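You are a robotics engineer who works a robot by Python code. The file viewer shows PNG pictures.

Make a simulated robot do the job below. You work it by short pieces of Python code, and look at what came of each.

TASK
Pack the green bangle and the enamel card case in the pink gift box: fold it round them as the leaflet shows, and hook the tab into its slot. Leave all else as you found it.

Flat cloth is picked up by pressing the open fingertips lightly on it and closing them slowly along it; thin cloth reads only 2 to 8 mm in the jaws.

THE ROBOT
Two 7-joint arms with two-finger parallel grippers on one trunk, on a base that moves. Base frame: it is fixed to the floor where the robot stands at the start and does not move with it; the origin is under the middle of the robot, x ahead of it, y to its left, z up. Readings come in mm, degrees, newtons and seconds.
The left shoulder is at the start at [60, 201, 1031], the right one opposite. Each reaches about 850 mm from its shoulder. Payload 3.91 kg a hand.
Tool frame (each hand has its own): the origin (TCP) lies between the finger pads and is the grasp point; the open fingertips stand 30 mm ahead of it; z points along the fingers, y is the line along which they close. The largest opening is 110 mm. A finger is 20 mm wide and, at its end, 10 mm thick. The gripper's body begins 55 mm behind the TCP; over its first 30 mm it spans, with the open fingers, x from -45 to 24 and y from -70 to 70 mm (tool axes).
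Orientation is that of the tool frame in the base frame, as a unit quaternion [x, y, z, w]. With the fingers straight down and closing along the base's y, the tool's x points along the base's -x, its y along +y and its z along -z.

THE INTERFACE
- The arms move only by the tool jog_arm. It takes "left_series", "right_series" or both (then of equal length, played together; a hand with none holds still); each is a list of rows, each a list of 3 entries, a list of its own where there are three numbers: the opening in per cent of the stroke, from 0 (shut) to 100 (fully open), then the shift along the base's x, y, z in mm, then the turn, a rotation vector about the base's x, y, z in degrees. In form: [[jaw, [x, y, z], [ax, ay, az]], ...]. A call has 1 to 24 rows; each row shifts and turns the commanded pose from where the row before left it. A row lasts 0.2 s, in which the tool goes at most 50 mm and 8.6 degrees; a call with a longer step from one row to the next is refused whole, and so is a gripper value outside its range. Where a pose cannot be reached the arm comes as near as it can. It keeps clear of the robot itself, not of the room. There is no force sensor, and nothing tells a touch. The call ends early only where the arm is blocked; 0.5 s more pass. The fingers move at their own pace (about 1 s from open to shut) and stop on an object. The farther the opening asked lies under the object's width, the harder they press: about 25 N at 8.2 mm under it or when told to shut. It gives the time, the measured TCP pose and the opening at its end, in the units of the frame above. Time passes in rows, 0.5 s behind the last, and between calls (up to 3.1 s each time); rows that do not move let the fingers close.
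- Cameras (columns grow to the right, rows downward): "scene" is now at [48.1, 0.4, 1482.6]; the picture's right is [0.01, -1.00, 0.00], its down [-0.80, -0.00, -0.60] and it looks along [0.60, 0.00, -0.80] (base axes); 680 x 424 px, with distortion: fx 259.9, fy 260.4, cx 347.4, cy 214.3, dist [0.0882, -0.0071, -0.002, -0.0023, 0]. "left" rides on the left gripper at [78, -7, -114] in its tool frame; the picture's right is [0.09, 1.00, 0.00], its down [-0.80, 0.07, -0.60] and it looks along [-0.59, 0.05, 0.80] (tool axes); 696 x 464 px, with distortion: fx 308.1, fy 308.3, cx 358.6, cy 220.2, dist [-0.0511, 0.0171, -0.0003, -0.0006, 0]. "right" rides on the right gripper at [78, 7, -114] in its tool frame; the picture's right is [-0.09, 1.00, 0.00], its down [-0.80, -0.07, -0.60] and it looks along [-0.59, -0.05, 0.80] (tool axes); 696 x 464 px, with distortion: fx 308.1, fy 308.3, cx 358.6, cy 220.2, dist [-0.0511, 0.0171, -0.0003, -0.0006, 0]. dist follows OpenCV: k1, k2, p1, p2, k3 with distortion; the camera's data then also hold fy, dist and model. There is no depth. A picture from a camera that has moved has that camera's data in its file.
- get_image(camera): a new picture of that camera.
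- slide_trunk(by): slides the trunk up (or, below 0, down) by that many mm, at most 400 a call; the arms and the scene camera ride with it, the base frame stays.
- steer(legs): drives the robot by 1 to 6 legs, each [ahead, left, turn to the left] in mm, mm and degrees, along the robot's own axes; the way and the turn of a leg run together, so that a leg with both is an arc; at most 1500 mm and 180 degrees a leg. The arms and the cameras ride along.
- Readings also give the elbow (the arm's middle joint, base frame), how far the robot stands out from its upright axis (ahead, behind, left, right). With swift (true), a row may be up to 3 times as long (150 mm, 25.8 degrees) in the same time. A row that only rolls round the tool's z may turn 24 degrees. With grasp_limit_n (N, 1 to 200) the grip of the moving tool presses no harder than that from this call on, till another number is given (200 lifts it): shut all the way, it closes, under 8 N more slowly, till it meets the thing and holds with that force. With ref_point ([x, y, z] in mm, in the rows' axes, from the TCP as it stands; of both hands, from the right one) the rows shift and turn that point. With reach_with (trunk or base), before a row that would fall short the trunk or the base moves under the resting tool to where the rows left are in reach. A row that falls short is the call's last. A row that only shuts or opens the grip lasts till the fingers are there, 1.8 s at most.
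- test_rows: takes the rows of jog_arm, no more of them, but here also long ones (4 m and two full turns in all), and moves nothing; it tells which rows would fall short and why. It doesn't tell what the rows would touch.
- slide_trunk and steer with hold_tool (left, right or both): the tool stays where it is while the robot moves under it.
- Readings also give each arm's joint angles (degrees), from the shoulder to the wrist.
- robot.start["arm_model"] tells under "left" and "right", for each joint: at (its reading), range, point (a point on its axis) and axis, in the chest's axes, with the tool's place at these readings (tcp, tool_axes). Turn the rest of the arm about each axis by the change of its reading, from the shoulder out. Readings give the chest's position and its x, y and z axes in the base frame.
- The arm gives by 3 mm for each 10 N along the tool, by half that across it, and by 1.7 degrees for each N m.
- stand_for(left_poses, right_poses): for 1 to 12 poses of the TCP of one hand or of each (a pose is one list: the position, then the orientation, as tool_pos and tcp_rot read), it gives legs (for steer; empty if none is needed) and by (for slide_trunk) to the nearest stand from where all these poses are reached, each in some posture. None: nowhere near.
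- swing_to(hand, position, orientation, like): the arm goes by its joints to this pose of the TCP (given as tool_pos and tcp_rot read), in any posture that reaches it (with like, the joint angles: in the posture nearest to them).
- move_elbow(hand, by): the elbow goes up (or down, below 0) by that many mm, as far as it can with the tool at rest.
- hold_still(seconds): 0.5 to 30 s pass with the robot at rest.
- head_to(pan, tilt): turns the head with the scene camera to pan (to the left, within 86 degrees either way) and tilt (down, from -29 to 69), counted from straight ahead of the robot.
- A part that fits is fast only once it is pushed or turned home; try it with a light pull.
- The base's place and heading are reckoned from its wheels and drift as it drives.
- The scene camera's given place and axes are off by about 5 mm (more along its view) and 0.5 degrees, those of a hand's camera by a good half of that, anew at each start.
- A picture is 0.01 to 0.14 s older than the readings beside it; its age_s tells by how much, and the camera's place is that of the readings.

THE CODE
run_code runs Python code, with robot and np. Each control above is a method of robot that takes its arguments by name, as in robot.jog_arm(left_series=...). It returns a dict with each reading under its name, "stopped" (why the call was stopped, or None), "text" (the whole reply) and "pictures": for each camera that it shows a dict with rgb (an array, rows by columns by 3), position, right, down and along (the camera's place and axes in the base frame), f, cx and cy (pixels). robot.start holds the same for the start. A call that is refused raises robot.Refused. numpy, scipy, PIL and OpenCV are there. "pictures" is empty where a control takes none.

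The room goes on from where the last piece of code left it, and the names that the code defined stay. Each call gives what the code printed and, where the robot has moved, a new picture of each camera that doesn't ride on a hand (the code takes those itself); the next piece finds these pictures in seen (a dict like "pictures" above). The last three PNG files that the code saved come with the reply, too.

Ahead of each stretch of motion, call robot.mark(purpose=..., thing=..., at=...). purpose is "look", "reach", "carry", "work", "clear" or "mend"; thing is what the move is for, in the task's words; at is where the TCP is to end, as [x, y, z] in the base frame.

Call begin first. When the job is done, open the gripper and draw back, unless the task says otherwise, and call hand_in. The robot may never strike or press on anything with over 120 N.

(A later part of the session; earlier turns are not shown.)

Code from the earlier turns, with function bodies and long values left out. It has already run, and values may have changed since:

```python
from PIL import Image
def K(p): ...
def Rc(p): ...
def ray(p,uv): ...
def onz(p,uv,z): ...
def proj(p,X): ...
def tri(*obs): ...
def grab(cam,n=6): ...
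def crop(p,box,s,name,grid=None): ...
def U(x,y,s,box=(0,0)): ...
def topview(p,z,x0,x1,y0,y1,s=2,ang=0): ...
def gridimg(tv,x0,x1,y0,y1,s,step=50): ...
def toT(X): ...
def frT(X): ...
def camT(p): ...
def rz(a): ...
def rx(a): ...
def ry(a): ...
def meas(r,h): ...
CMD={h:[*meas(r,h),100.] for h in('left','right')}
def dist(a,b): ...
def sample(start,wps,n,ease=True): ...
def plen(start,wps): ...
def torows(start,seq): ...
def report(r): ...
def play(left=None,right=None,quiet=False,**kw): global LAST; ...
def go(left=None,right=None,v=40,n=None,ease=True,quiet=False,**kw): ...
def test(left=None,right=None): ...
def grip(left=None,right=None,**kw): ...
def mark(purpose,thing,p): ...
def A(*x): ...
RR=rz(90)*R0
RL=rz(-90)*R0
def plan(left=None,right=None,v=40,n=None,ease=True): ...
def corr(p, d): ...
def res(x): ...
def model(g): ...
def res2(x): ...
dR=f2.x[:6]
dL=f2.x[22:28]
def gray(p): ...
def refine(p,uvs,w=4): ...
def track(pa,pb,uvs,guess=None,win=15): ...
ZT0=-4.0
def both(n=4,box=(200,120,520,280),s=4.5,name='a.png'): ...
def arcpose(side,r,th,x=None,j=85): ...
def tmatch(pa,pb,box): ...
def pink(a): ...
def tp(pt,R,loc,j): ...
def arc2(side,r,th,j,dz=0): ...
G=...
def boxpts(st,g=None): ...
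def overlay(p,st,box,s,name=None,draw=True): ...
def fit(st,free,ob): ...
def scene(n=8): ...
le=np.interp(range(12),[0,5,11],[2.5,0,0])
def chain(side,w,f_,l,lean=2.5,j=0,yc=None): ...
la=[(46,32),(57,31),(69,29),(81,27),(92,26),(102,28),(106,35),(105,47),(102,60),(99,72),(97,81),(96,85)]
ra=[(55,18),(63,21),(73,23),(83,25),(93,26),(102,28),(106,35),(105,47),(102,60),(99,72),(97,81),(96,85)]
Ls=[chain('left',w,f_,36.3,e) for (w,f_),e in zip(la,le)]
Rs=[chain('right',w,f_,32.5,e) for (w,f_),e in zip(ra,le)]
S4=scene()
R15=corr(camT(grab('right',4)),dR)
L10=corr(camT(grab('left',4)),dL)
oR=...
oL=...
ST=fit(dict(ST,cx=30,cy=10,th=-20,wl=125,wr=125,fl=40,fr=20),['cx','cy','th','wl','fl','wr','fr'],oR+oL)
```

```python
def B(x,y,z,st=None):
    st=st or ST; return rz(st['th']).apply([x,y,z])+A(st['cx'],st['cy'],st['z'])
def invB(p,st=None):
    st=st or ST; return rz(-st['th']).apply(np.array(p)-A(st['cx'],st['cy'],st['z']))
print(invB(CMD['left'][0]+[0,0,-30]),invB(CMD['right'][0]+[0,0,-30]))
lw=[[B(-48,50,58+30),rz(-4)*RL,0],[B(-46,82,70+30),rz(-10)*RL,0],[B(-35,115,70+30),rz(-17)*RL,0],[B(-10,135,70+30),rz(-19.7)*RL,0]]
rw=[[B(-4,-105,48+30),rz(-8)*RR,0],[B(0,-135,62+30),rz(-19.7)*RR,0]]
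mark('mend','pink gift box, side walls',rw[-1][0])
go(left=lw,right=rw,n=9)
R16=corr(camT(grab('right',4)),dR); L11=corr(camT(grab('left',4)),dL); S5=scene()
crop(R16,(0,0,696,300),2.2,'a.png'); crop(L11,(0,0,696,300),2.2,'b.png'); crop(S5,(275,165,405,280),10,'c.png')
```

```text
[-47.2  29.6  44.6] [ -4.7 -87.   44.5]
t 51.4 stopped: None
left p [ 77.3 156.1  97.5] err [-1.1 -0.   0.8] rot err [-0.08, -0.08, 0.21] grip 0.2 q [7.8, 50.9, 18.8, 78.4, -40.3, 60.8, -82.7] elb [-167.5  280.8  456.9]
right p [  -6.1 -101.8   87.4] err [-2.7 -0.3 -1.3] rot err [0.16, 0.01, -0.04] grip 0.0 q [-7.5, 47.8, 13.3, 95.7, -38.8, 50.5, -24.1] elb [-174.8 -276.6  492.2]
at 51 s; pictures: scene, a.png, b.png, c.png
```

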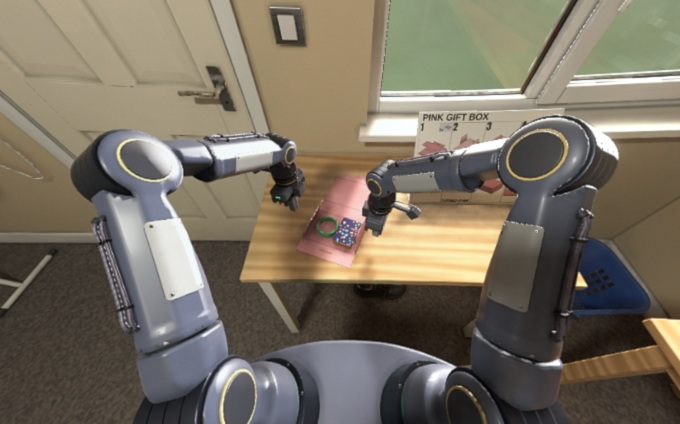

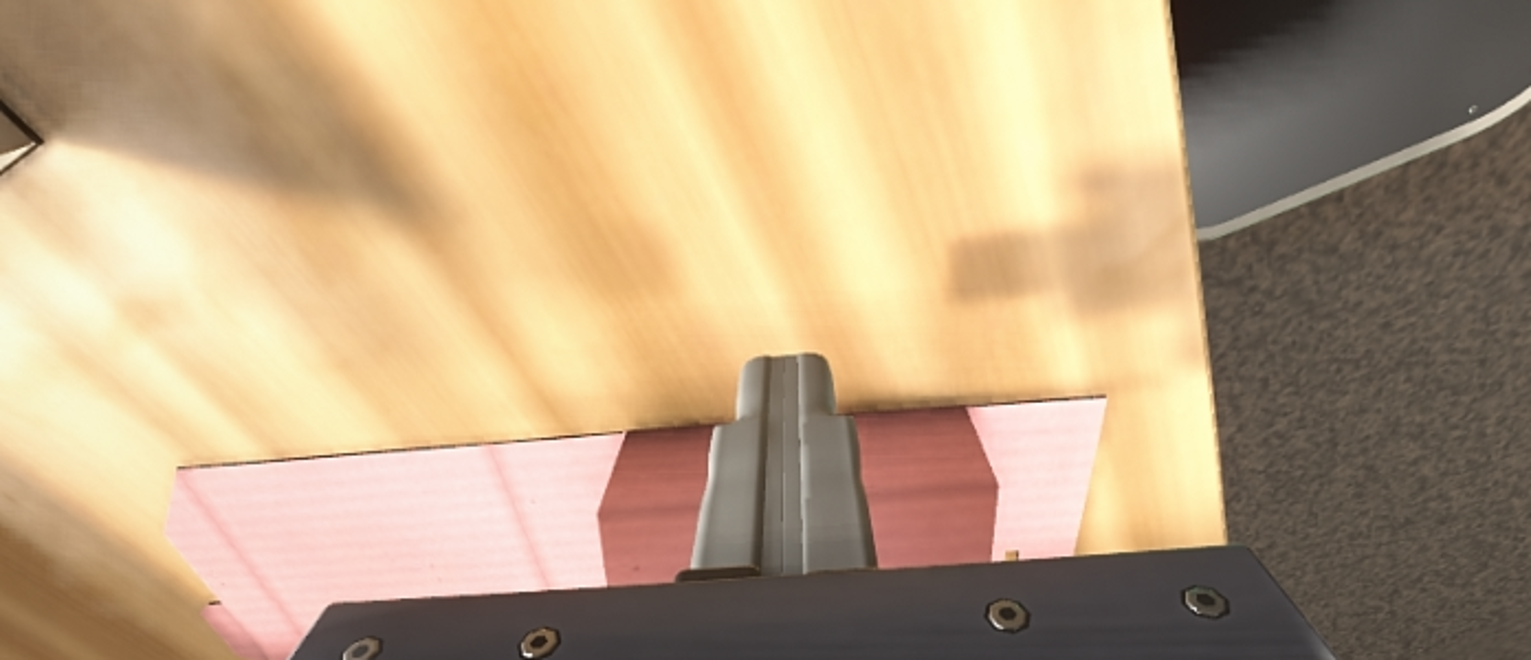

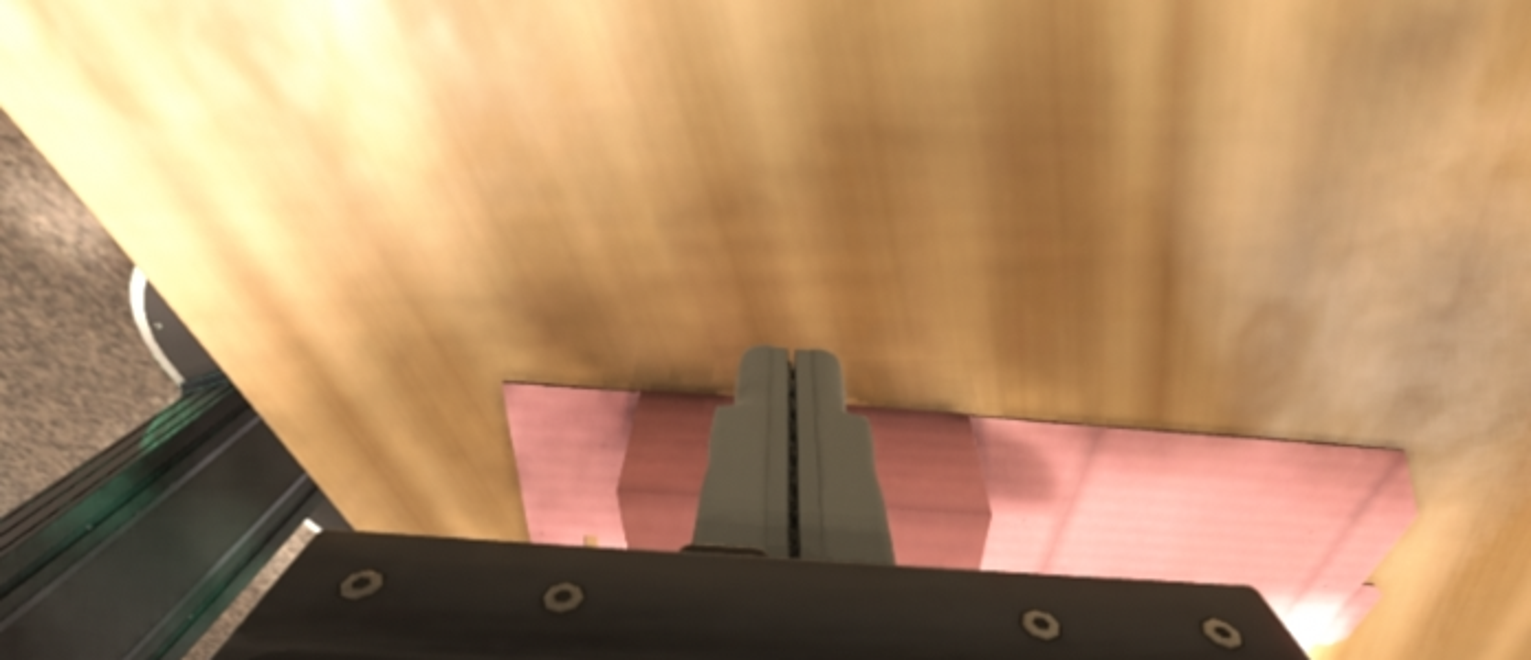

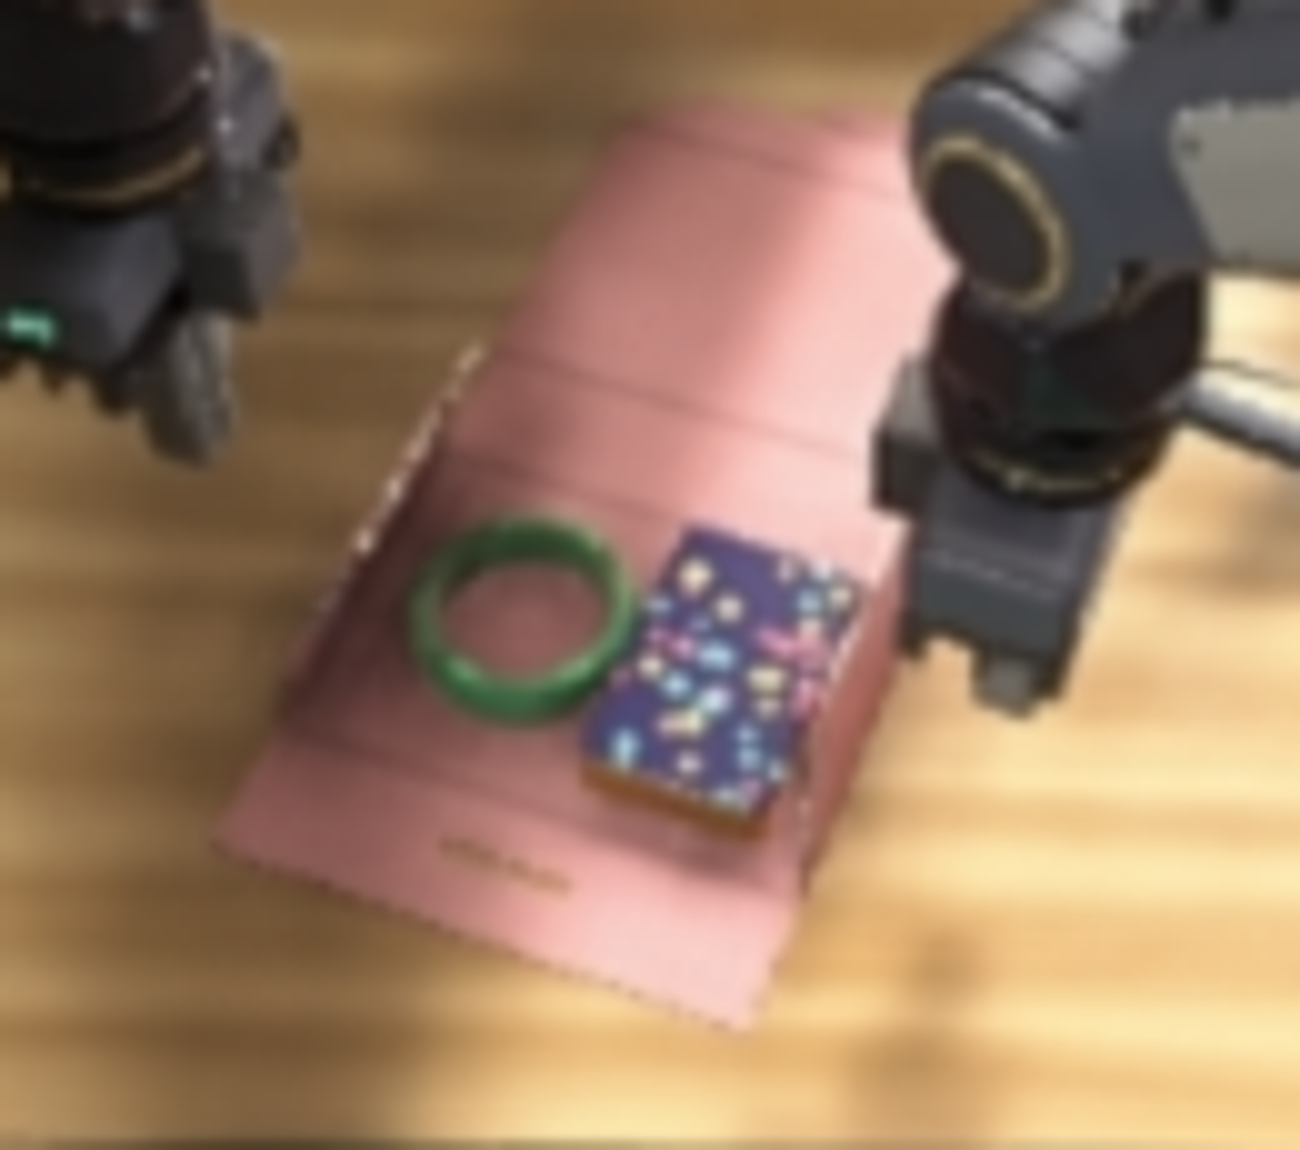

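```python
oR=[(R16,k,U(*uv,2.2)) for k,uv in dict(fwR=(1106,397),rbN=(967,406),rbF=(626,432),bwR=(490,444),rwF=(598,516),rwN=(999,487),lidR=(177,467),lipR=(162,531),tbR=(221,603)).items()]
oL=[(L11,k,U(*uv,2.2)) for k,uv in dict(fwL=(502,382),lbN=(639,393),lbF=(970,416),lwN=(616,491),lwF=(992,515),bwL=(1100,427),lidL=(1405,450),lipL=(1420,512),tbL=(1362,584)).items()]
oS=[(S5,k,U(*uv,10,(275,165))) for k,uv in dict(lfF=(480,347),lfN=(362,548),rfN=(803,752),rfF=(878,570)).items()]
ST=fit(dict(ST,wl=100,wr=100,fl=10,fr=5),['cx','cy','th','wl','fl','wr','fr'],oR+oL+oS)
print(fit(ST,['cx','cy','th','wl'],oL)['wl'],fit(ST,['cx','cy','th','wr'],oR)['wr'])
overlay(R16,ST,(0,100,696,300),2.2,'a.png'); overlay(L11,ST,(0,100,696,300),2.2,'b.png'); overlay(S5,ST,(275,165,405,280),10,'c.png')
```

```text
{'cx': 41.2, 'cy': 24.9, 'th': -19.8, 'wl': 100.8, 'fl': 16.6, 'wr': 88.9, 'fr': 11.7} res [0.7, 0.5, 0.1, 1.1, 0.6, 1.0, 0.3, 0.5, -0.6, -0.2, 1.4, 0.0, 0.3, 1.4, -0.0, 0.7, 0.7, 1.2, 0.6, 1.0, 0.3, 0.3, -0.5, 1.0, -1.0, -0.1, 0.2, 0.5, 0.4, 0.6, -0.2, 1.1, 0.0, 1.1, -0.3, 1.6, -0.1, -0.0, -0.8, 1.5, 0.2, -5.3, 2.8, -10.6]
{'cx': 41.4, 'cy': 25.6, 'th': -19.7, 'wl': 101.8} res [0.3, 0.3, 0.1, -0.4, -0.5, 0.1, -1.2, -0.1, -0.0, 0.4, 0.6, -0.3, 0.3, 0.1, 0.6, 0.2, 0.3, 0.9]
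{'cx': 41.1, 'cy': 24.1, 'th': -19.8, 'wr': 90.0} res [0.7, -0.2, -0.1, 0.3, 0.1, 0.2, -0.2, -0.3, -0.8, 0.1, 1.1, 0.3, -0.5, 0.6, -0.8, 0.0, 0.0, 0.7]
101.77925712411079 90.01778773022068
at 51 s; pictures: a.png, b.png, c.png
```

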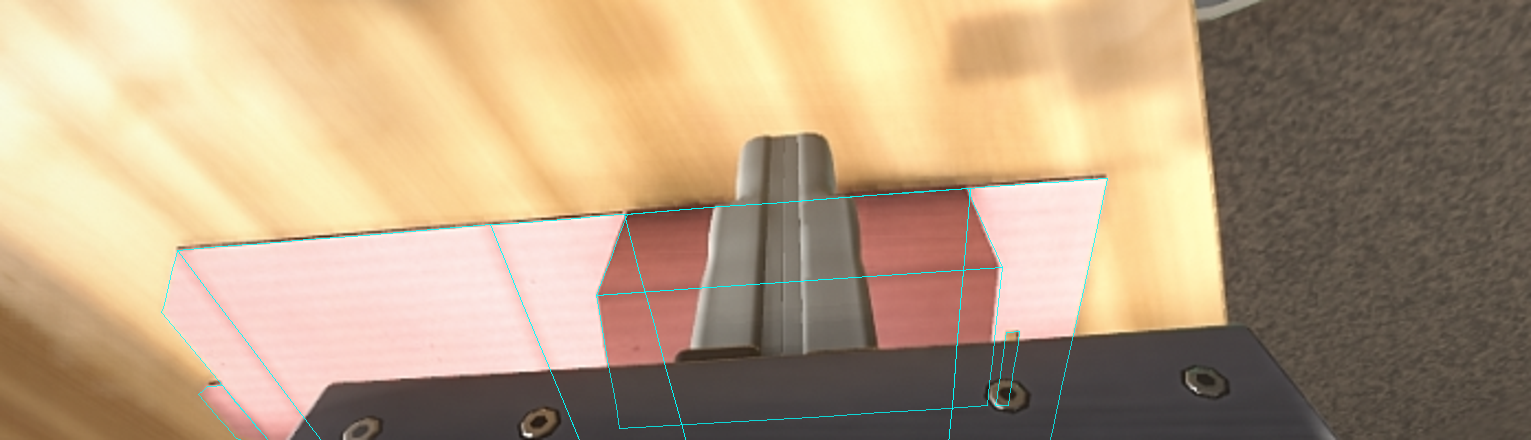

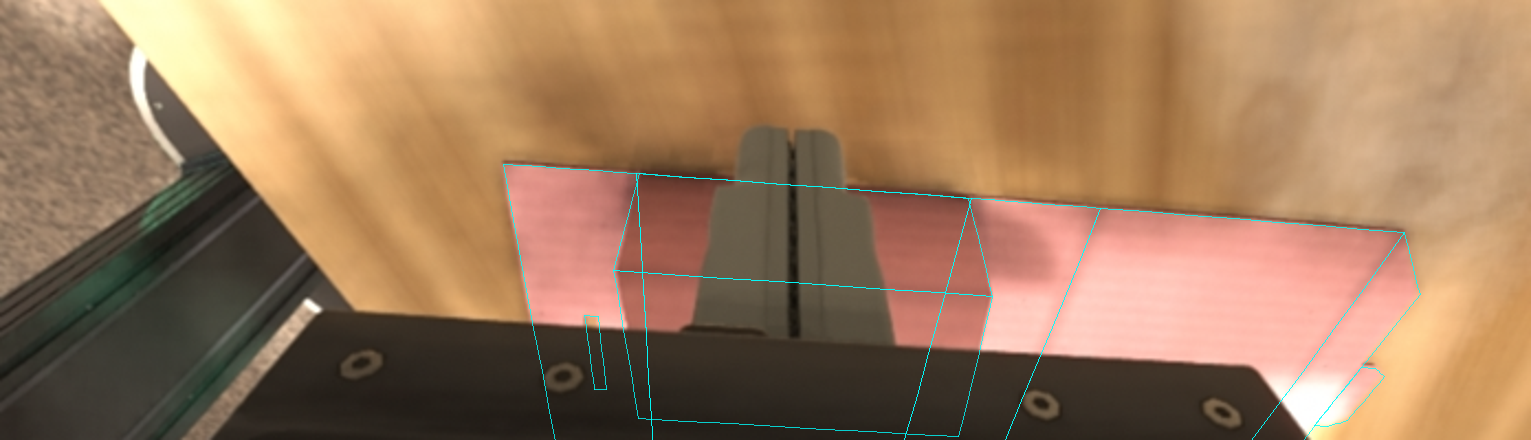

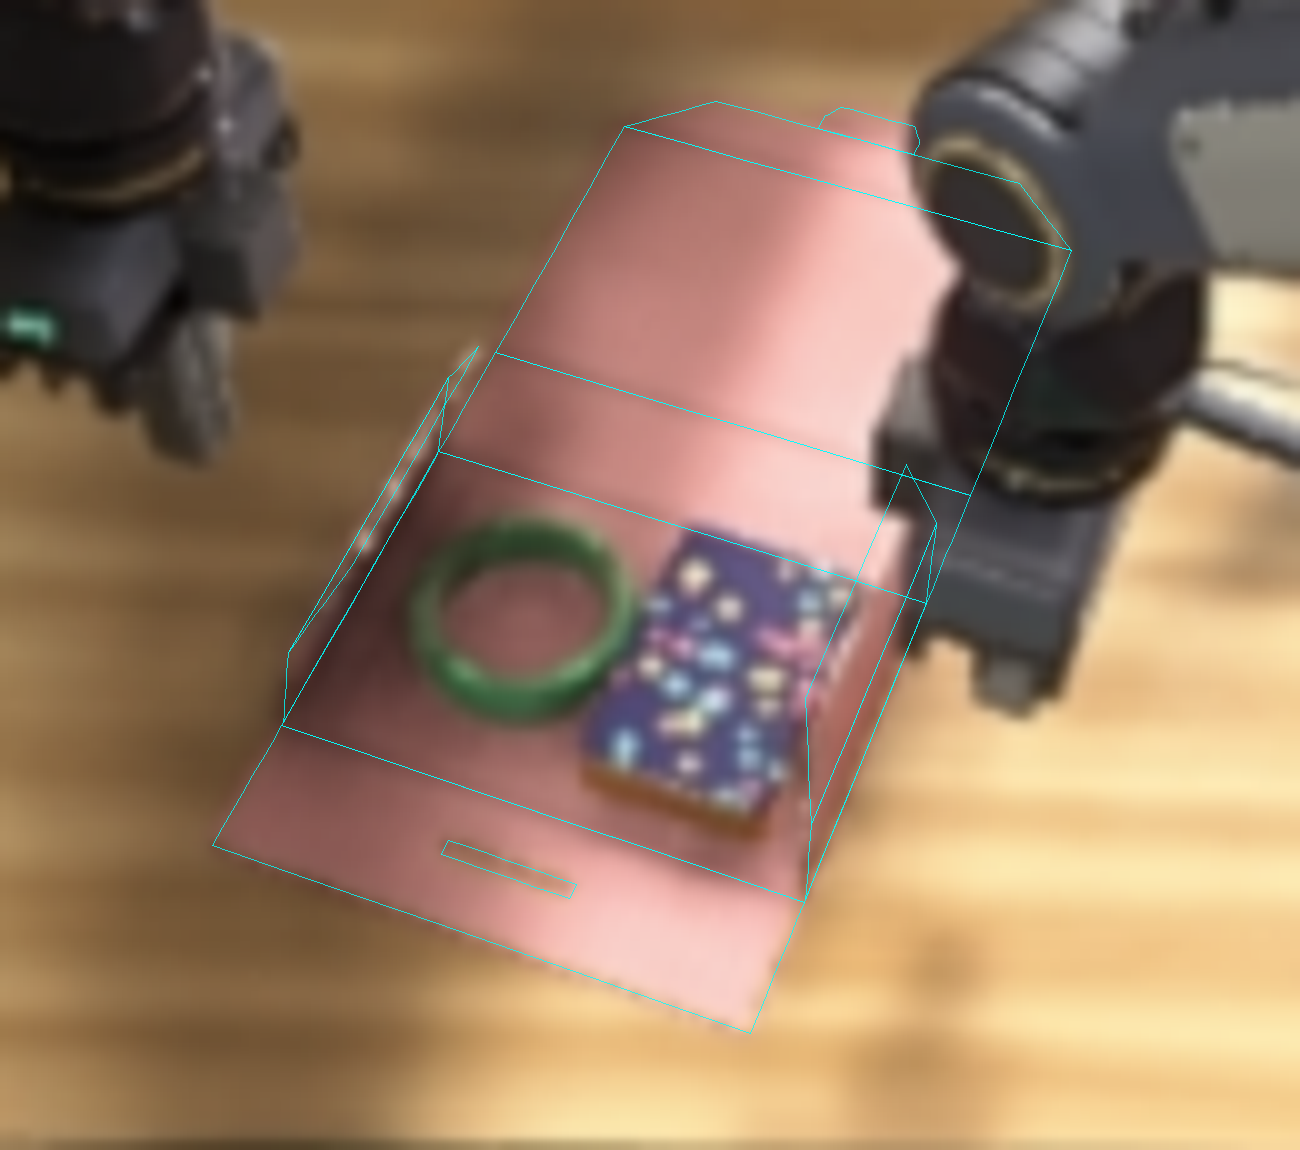

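```python
ST.update(wl=101.8,wr=90,fl=15,fr=7,cx=41.3,cy=24.9,th=-19.75)
bx=(150,60)
oL0=[(L10,k,U(u,v-726,3.3,bx)) for k,(u,v) in dict(lbF=(1197,877),lwF=(1182,1116),lwN=(494,955),s2L=(364,1042),s1L=(390,1044)).items()]
oR0=[(R15,k,U(*uv,3.3,bx)) for k,uv in dict(rbF=(357,189),rbN=(997,221),rwF=(317,416),fwR=(1242,238),bwR=(82,180)).items()]
_=fit(dict(ST,wl=130),['cx','cy','th','wl'],oL0); _=fit(dict(ST,wr=120),['cx','cy','th','wr'],oR0)
bgc=invB(onz(S5,U(522,615,10,(275,165)),15)); print('bangle',bgc)
for uv in[(695,525),(865,580),(765,815),(585,762)]: print('case',invB(onz(S5,U(*uv,10,(275,165)),16)))
print('table edge',onz(R16,U(1168,0,2.2),ZT0),onz(R16,U(1226,540,2.2),ZT0),onz(L11,U(0,105,2.2),ZT0),onz(L11,U(355,530,2.2),ZT0))
print('table corners',[onz(S5,uv,ZT0) for uv in[(240,279),(274,154),(586,286)]])
```

```text
{'cx': 23.8, 'cy': 21.5, 'th': -9.1, 'wl': 134.0} res [1.3, -0.4, 0.5, 1.2, -1.9, 0.1, -0.0, -0.7, 0.4, 0.5]
{'cx': 21.0, 'cy': 20.3, 'th': -8.1, 'wr': 123.1} res [0.1, 0.1, -0.8, 0.1, 0.0, -0.0, -0.5, -0.4, 1.2, -0.4]
bangle [-3.9 29.  18.3]
case [ 49.9 -11.   19.3]
case [ 48.9 -71.9  19.3]
case [-46.4 -72.1  19.3]
case [-48.7 -12.5  19.3]
table edge [-124.9 -132.6   -4. ] [-125.4   64.    -4. ] [-125.9  264.9   -4. ] [-125.8  101.6   -4. ]
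table corners [array([-129.1,  292. ,   -4. ]), array([419. , 298.9,  -4. ]), array([-122.6, -673.6,   -4. ])]
at 51 s; pictures: none, as the robot has not moved
```

```python
OFF={'left':A(1.2,0,-0.8),'right':A(1.8,0.3,0)}
def flap_pose(side,w,f_,st=None,l=33,lean=25,j=0,back=0,out=0):
    st=st or ST; s=1 if side=='left' else -1
    y=G['b']+G['H']*np.cos(np.radians(w))+l*np.cos(np.radians(w+f_)); z=G['H']*np.sin(np.radians(w))+l*np.sin(np.radians(w+f_))
    R=rz(st['th'])*rx(-s*lean)*(RL if s>0 else RR)
    return tp(B(0,s*(y+out),z,st)+OFF[side],R,(10,0,23+back),j)
lw=[flap_pose('left',101.8,15,lean=12,j=100,back=10,out=36),flap_pose('left',101.8,15,lean=22,j=100,back=9,out=12),flap_pose('left',101.8,15,j=100)]
rw=[flap_pose('right',90,7,lean=12,j=100,back=10,out=30),flap_pose('right',90,7,lean=22,j=100,back=9,out=12),flap_pose('right',90,7,j=100)]
pl_=plan(left=lw,right=rw,n=10)
for h in pl_:
    for x in pl_[h]: x[2]=100
    print(np.array([invB(x[0]+x[1].apply([-10,0,30])) for x in pl_[h]]))
test(**pl_)
```

```text
[[ -7.9 120.9  71.6]
 [ -5.1 111.2  74.8]
 [ -2.2 100.   78.1]
 [ -0.1  90.   80.5]
 [  1.4  81.6  81.8]
 [  1.8  75.2  82.6]
 [  1.4  69.1  83.3]
 [  1.1  60.9  83.8]
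 [  1.1  50.8  79.5]
 [  1.1  45.5  76.6]]
[[   0.8 -120.9   65.7]
 [   1.1 -114.9   72.6]
 [   1.3 -107.8   80. ]
 [   1.5 -101.2   85. ]
 [   1.6  -95.3   86.9]
 [   1.6  -90.7   87.7]
 [   1.6  -86.3   88.4]
 [   1.6  -80.    88.9]
 [   1.6  -70.1   84.6]
 [   1.6  -64.6   81.7]]
every row is in reach
at 51 s; pictures: scene
```

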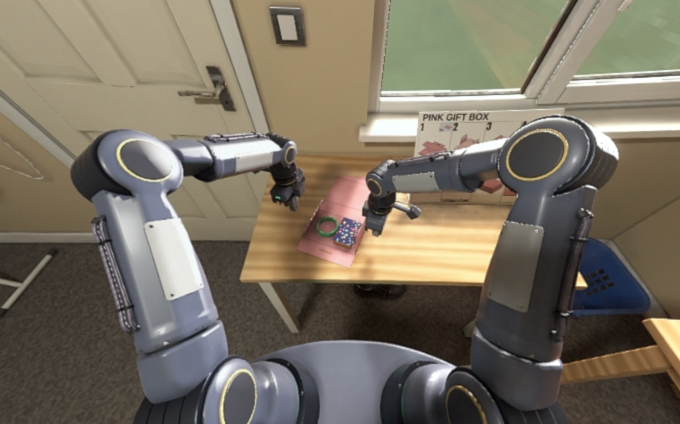

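```python
mark('reach','pink gift box, side flaps',rw[-1][0])
rr=play(left=pl_['left'][:4],right=pl_['right'][:4],grasp_limit_n=12)
if min(rr['left_grip_width'],rr['right_grip_width'])>100:
    play(left=pl_['left'][4:],right=pl_['right'][4:])
R17,L12=both(box=(150,60,570,280),s=3.3)
im=Image.new('RGB',(1386,1452)); im.paste(overlay(R17,ST,(150,60,570,280),3.3),(0,0)); im.paste(overlay(L12,ST,(150,60,570,280),3.3),(0,726)); im.save('a.png')
```

```text
t 52.9 stopped: None
left p [ 75.6 122.6 105.4] err [-1.1 -1.1  0.3] rot err [0.12, 0.1, 0.06] grip 109.8 q [10.0, 52.7, 23.8, 75.3, -33.1, 63.7, -86.4] elb [-166.9  286.6  442.2]
right p [  1.3 -83.2 110.3] err [-2.2  1.7  0.7] rot err [-0.04, -0.17, 0.01] grip 109.4 q [-2.5, 44.6, 19.3, 97.6, -36.4, 45.1, -26.6] elb [-185.2 -302.4  497.2]
t 54.5 stopped: None
left p [64.4 88.5 96.4] err [-0.7  0.7  0.2] rot err [-0.18, -0.04, -0.04] grip 109.8 q [15.9, 56.8, 30.6, 74.4, -23.6, 63.6, -92.3] elb [-157.5  309.3  413. ]
right p [ 12.1 -55.8 101.8] err [-1.6  1.1  0.5] rot err [-0.17, 0.2, -0.08] grip 109.4 q [5.2, 46.8, 24.9, 100.5, -33.2, 30.5, -32.2] elb [-179.6 -329.6  475. ]
at 54 s; pictures: scene, a.png
```

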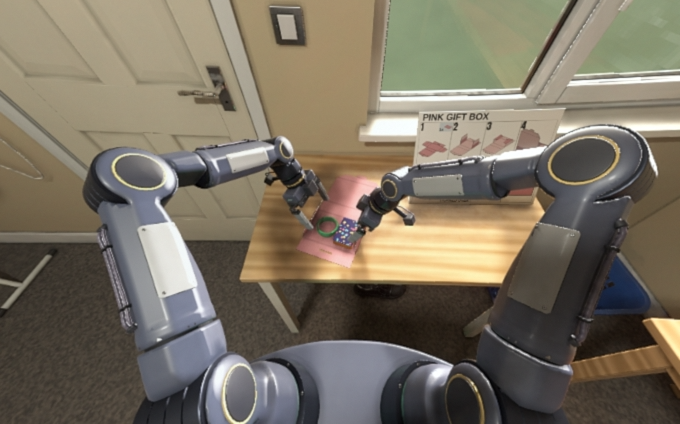

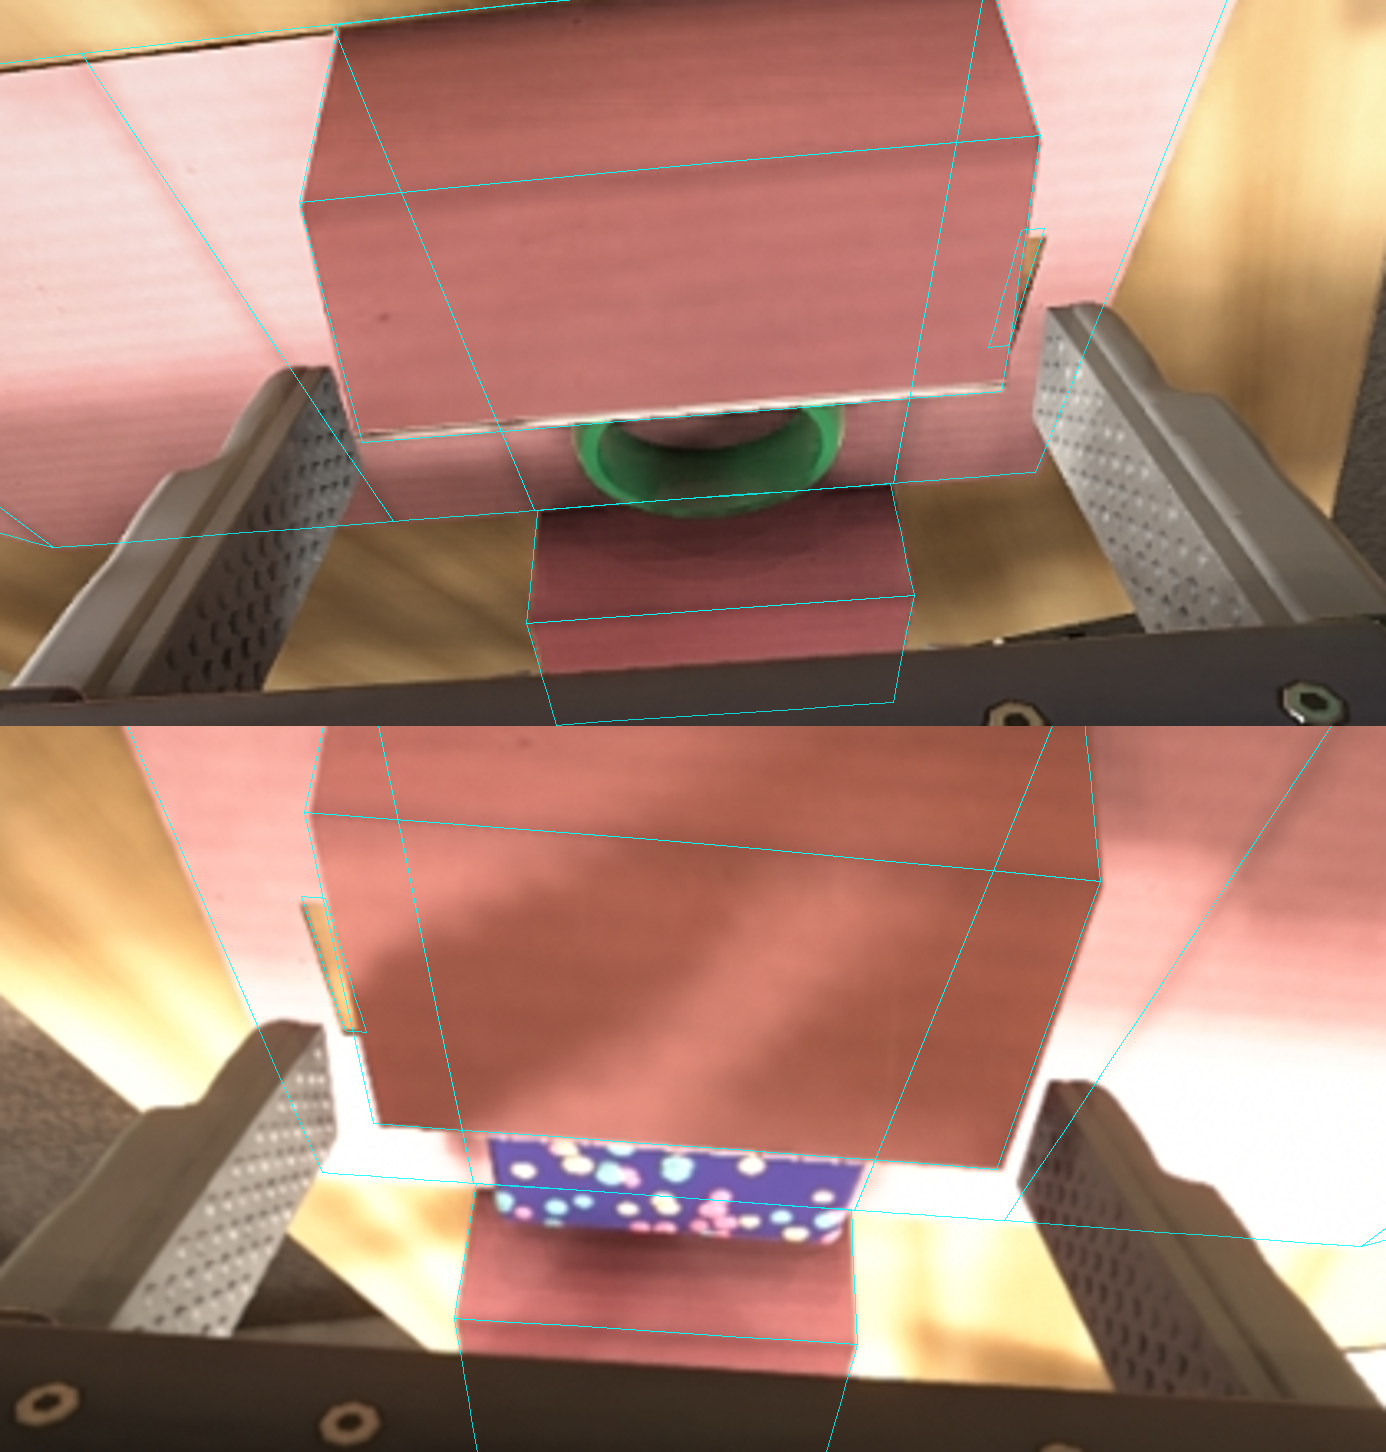

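```python
mark('work','pink gift box, side flaps',rw[-1][0])
rr=grip(left=0,right=0)
ST0=dict(ST); ST1=dict(ST,cx=-36,cy=36,th=0.0)
if 93<rr['left_grip_width']<104 and 93<rr['right_grip_width']<104:
    ts=np.cumsum([.3,.7,1,1,1,1,1,.7,.3]); ts/=ts[-1]; Ls=[];Rs=[]
    for t in ts:
        st=dict(ST0,cx=ST0['cx']+t*(ST1['cx']-ST0['cx']),cy=ST0['cy']+(1-(1-t)**2)*(ST1['cy']-ST0['cy']),th=ST0['th']*(1-t))
        u=min(1,2*t)
        Ls.append(flap_pose('left',101.8+(90-101.8)*t,15+12*u,st)); Rs.append(flap_pose('right',90-4*t,7+17*u,st))
    mark('carry','pink gift box',Rs[-1][0])
    play(left=Ls,right=Rs); ST=dict(ST1,wl=90,fl=27,wr=86,fr=24)
def look2(box=(100,20,620,280),s=2.7,draw=True,n=4,name='a.png'):
    Rr=corr(camT(grab('right',n)),dR); Ll=corr(camT(grab('left',n)),dL)
    a=overlay(Rr,ST,box,s,draw=draw); b=overlay(Ll,ST,box,s,draw=draw); im=Image.new('RGB',(a.width,a.height*2)); im.paste(a,(0,0)); im.paste(b,(0,a.height)); im.save(name); return Rr,Ll
R18,L13=look2(); S6=scene(); overlay(S6,ST,(265,180,405,305),9,'b.png')
```

```text
t 60.0 stopped: None
left p [64.3 89.4 96.8] err [-0.8  1.7  0.6] rot err [-0.26, 0.2, -0.08] grip 97.3 q [15.9, 57.0, 30.7, 74.0, -23.5, 64.0, -92.5] elb [-154.   309.6  414.7]
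right p [ 11.5 -56.3 100.3] err [-2.1  0.6 -1. ] rot err [-0.01, 0.33, 0.11] grip 8.2 q [5.5, 46.9, 25.0, 100.5, -33.0, 30.4, -32.5] elb [-175.7 -327.2  474.4]
at 60 s; pictures: scene, a.png, b.png
```

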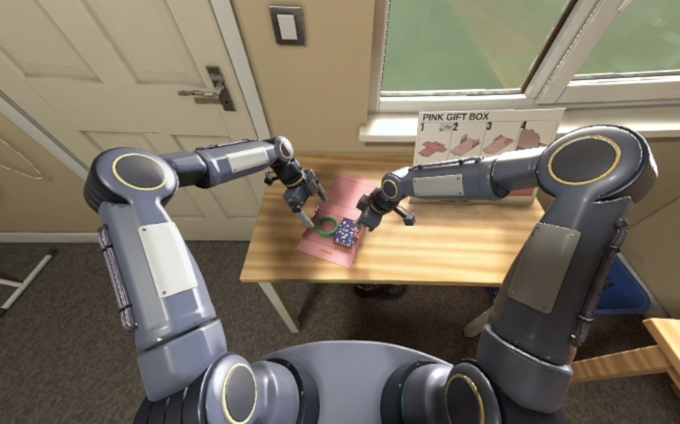

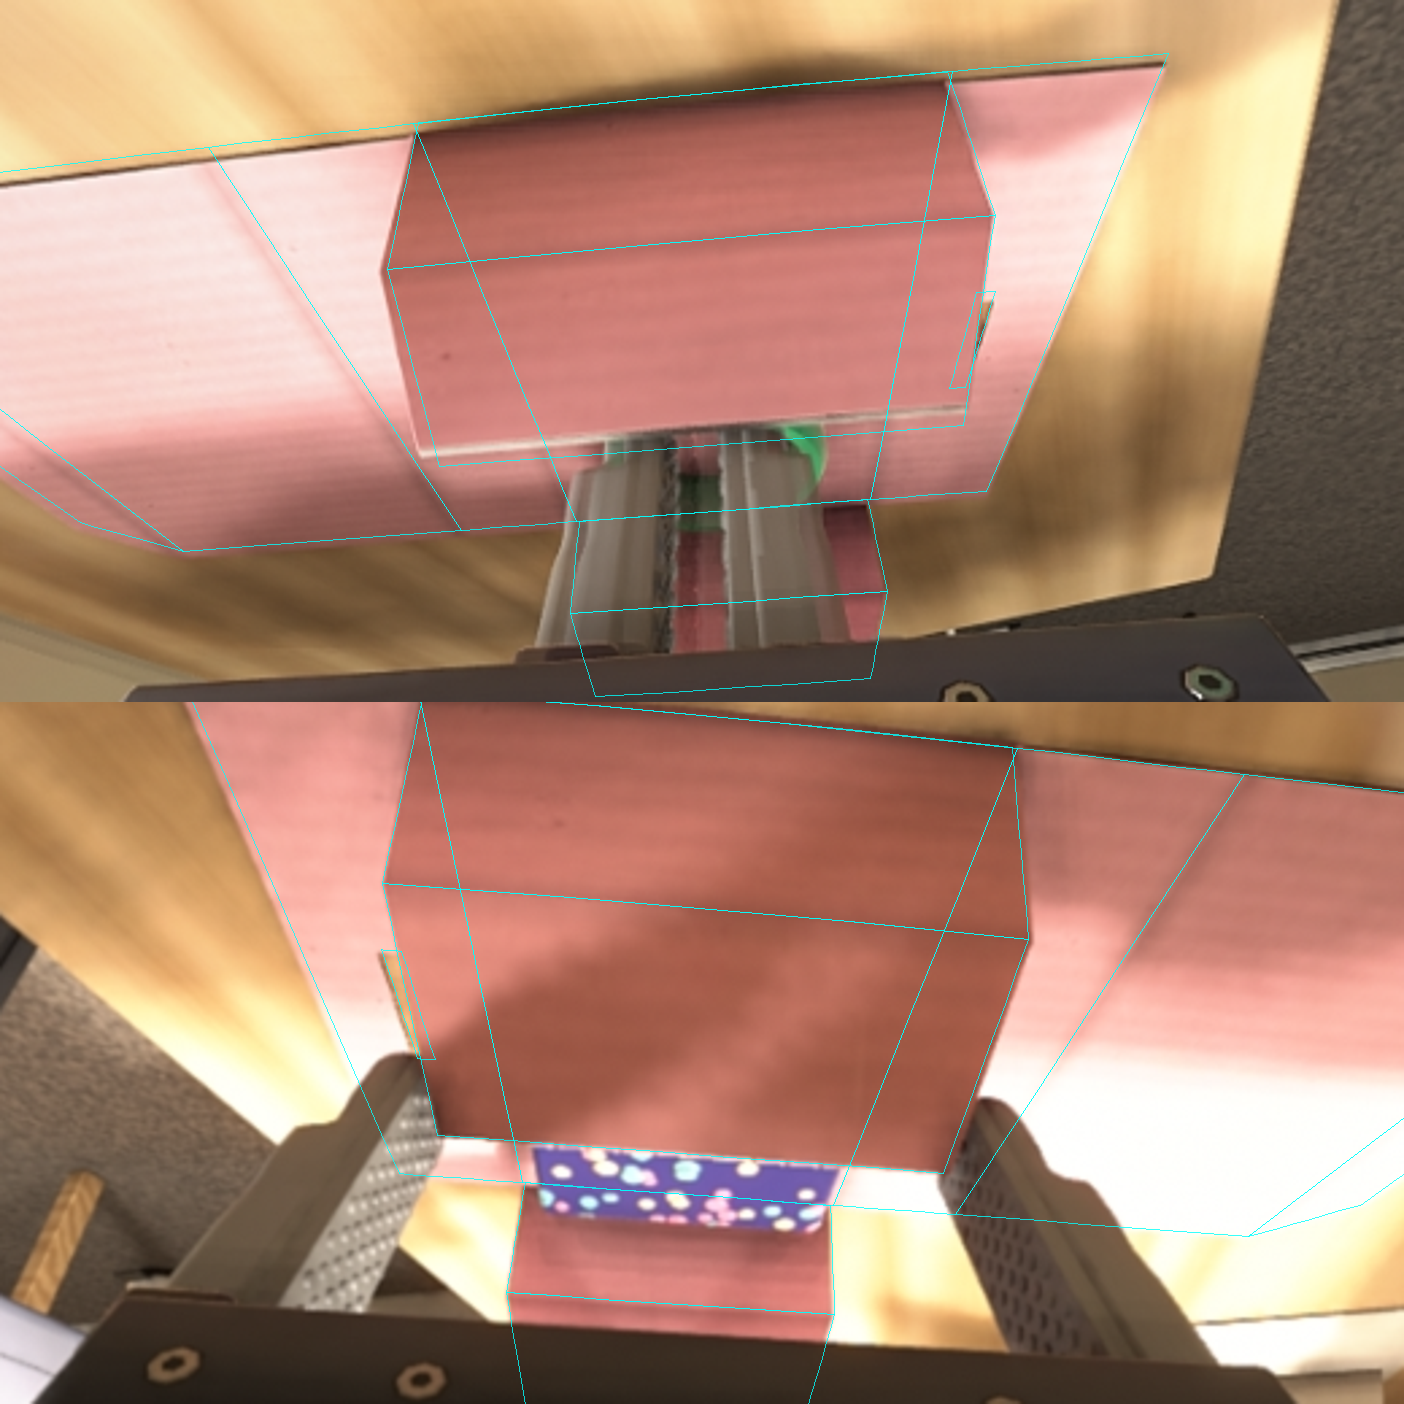

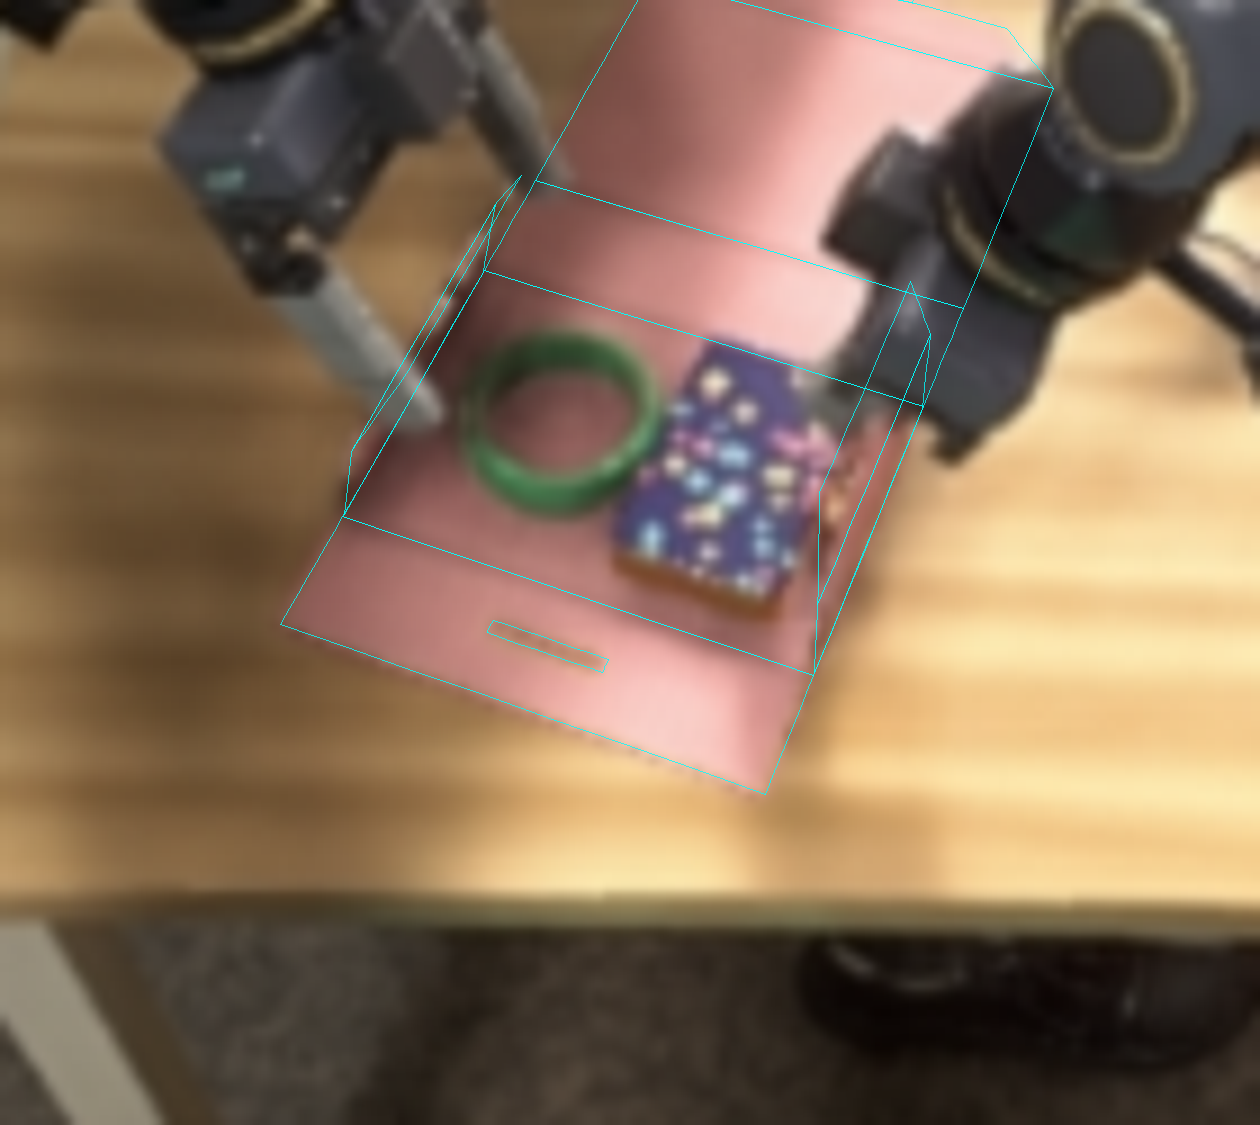

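```python
mark('mend','pink gift box, right flap',flap_pose('right',90,7,lean=52)[0])
Rs=[flap_pose('right',90,7,lean=e,j=100) for e in(25,25,25,26,30,36,43,49,52)]
Ls=[flap_pose('left',101.8,15,lean=e,j=0) for e in(25,25,25,26,28,31,35,38,40)]
test(left=Ls,right=Rs)
rr=play(left=Ls,right=Rs)
R18,L13=look2()
```

```text
every row is in reach
t 63.5 stopped: None
left p [65.5 93.5 96. ] err [-1.7 -0.4  0.8] rot err [0.03, 0.06, -0.19] grip 97.0 q [23.3, 62.5, 36.7, 68.3, -15.4, 70.0, -101.1] elb [-154.6  340.2  377.3]
right p [  9.  -67.1  97.8] err [-0.8  0.5 -0.5] rot err [0.07, -0.02, -0.04] grip 109.3 q [36.2, 57.5, 47.3, 109.0, -30.6, 13.1, -54.2] elb [-191.9 -449.3  379.1]
at 63 s; pictures: scene, a.png
```

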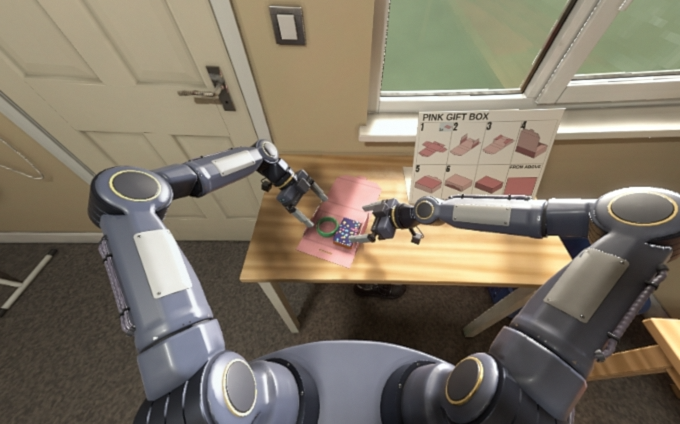

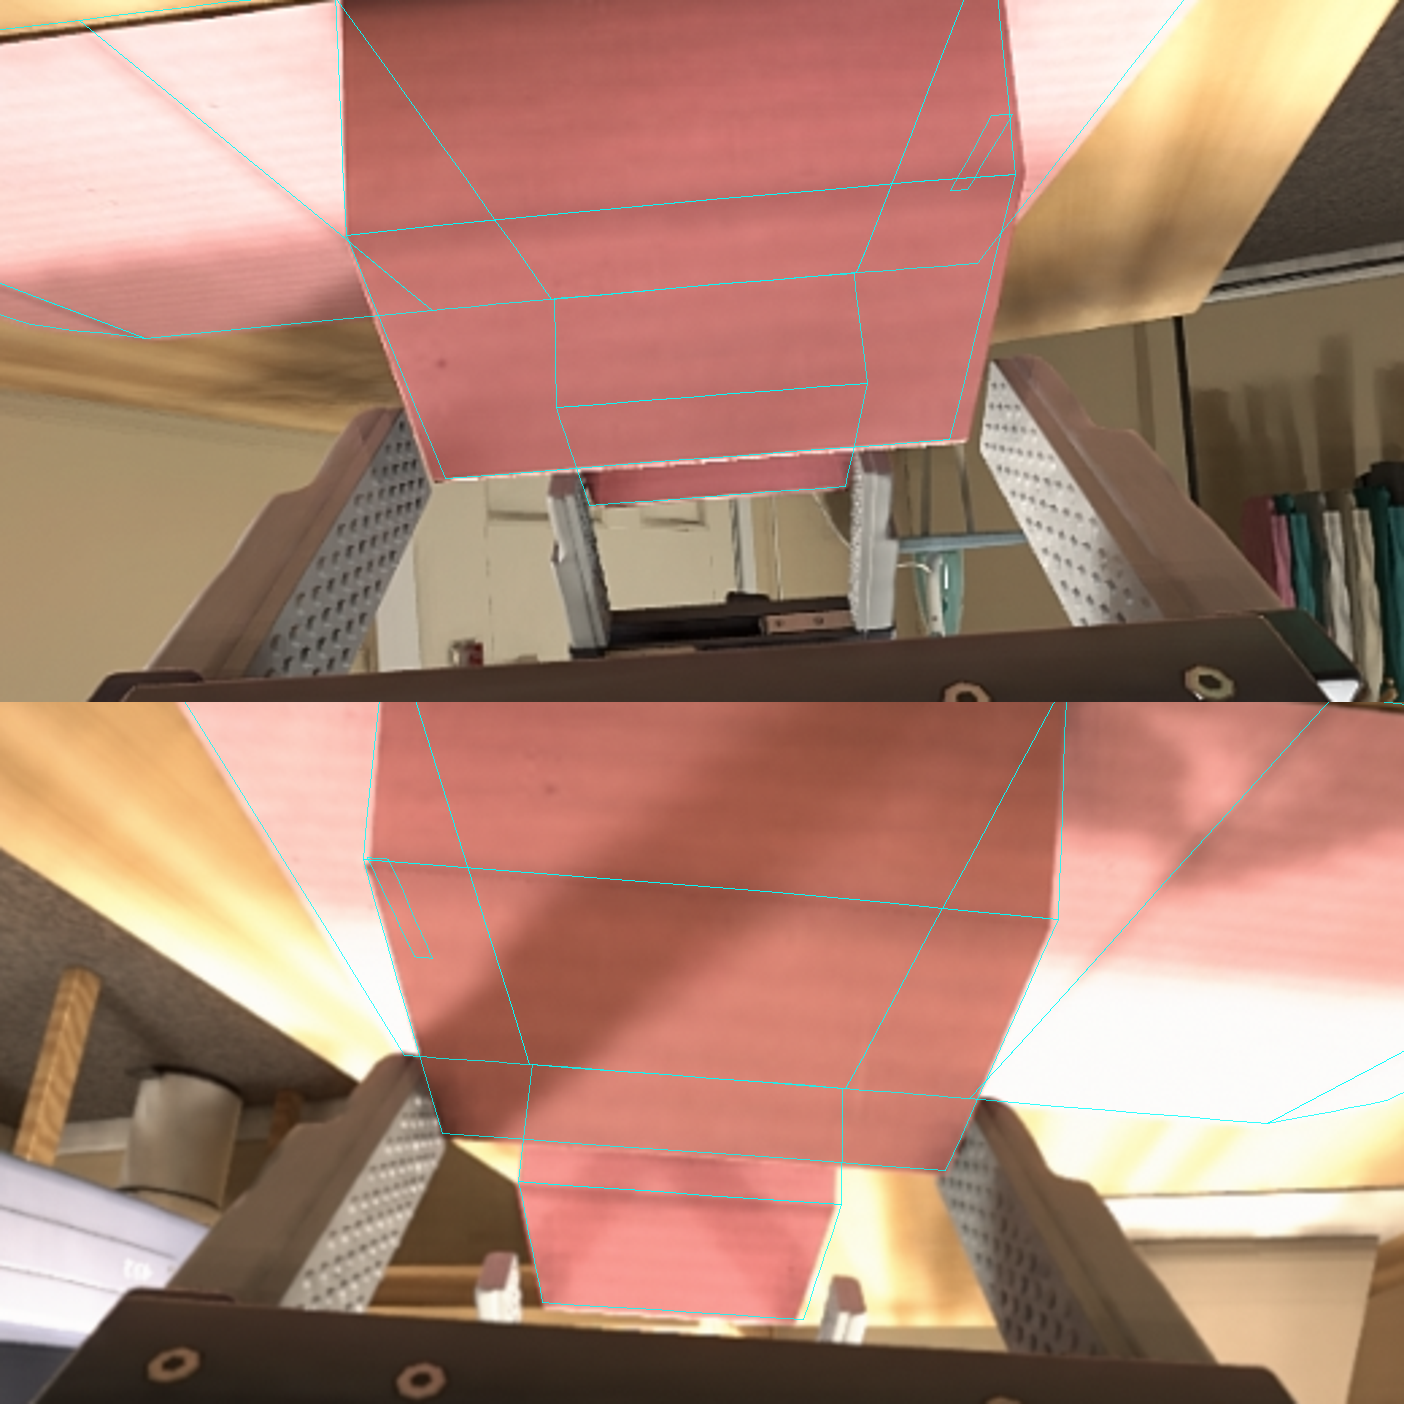

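```python
bx=(100,20)
s_=fit(ST,['cx','wr','fr'],[(R18,k,U(*uv,2.7,bx)) for k,uv in dict(rwF=(344,236),rwN=(1025,175),rfF=(434,481),rfN=(967,441)).items()])
rr=grip(right=0)
R19,L14=look2()
```

```text
{'cx': 40.5, 'wr': 89.3, 'fr': 0.2} res [1.4, -1.1, -1.3, -1.3, 0.7, -1.8, -1.0, -2.0]
t 65.1 stopped: None
left p [65.6 93.5 96. ] err [-1.6 -0.3  0.8] rot err [0.21, 0.09, -0.11] grip 97.0 q [23.3, 62.5, 36.7, 68.3, -15.4, 69.9, -101.0] elb [-154.6  340.2  377.3]
right p [  7.9 -67.2  98.6] err [-1.9  0.3  0.3] rot err [0.07, 0.12, 0.03] grip 93.6 q [36.1, 57.6, 47.5, 108.8, -30.5, 13.4, -54.2] elb [-194.9 -448.6  377.8]
at 65 s; pictures: scene, a.png
```

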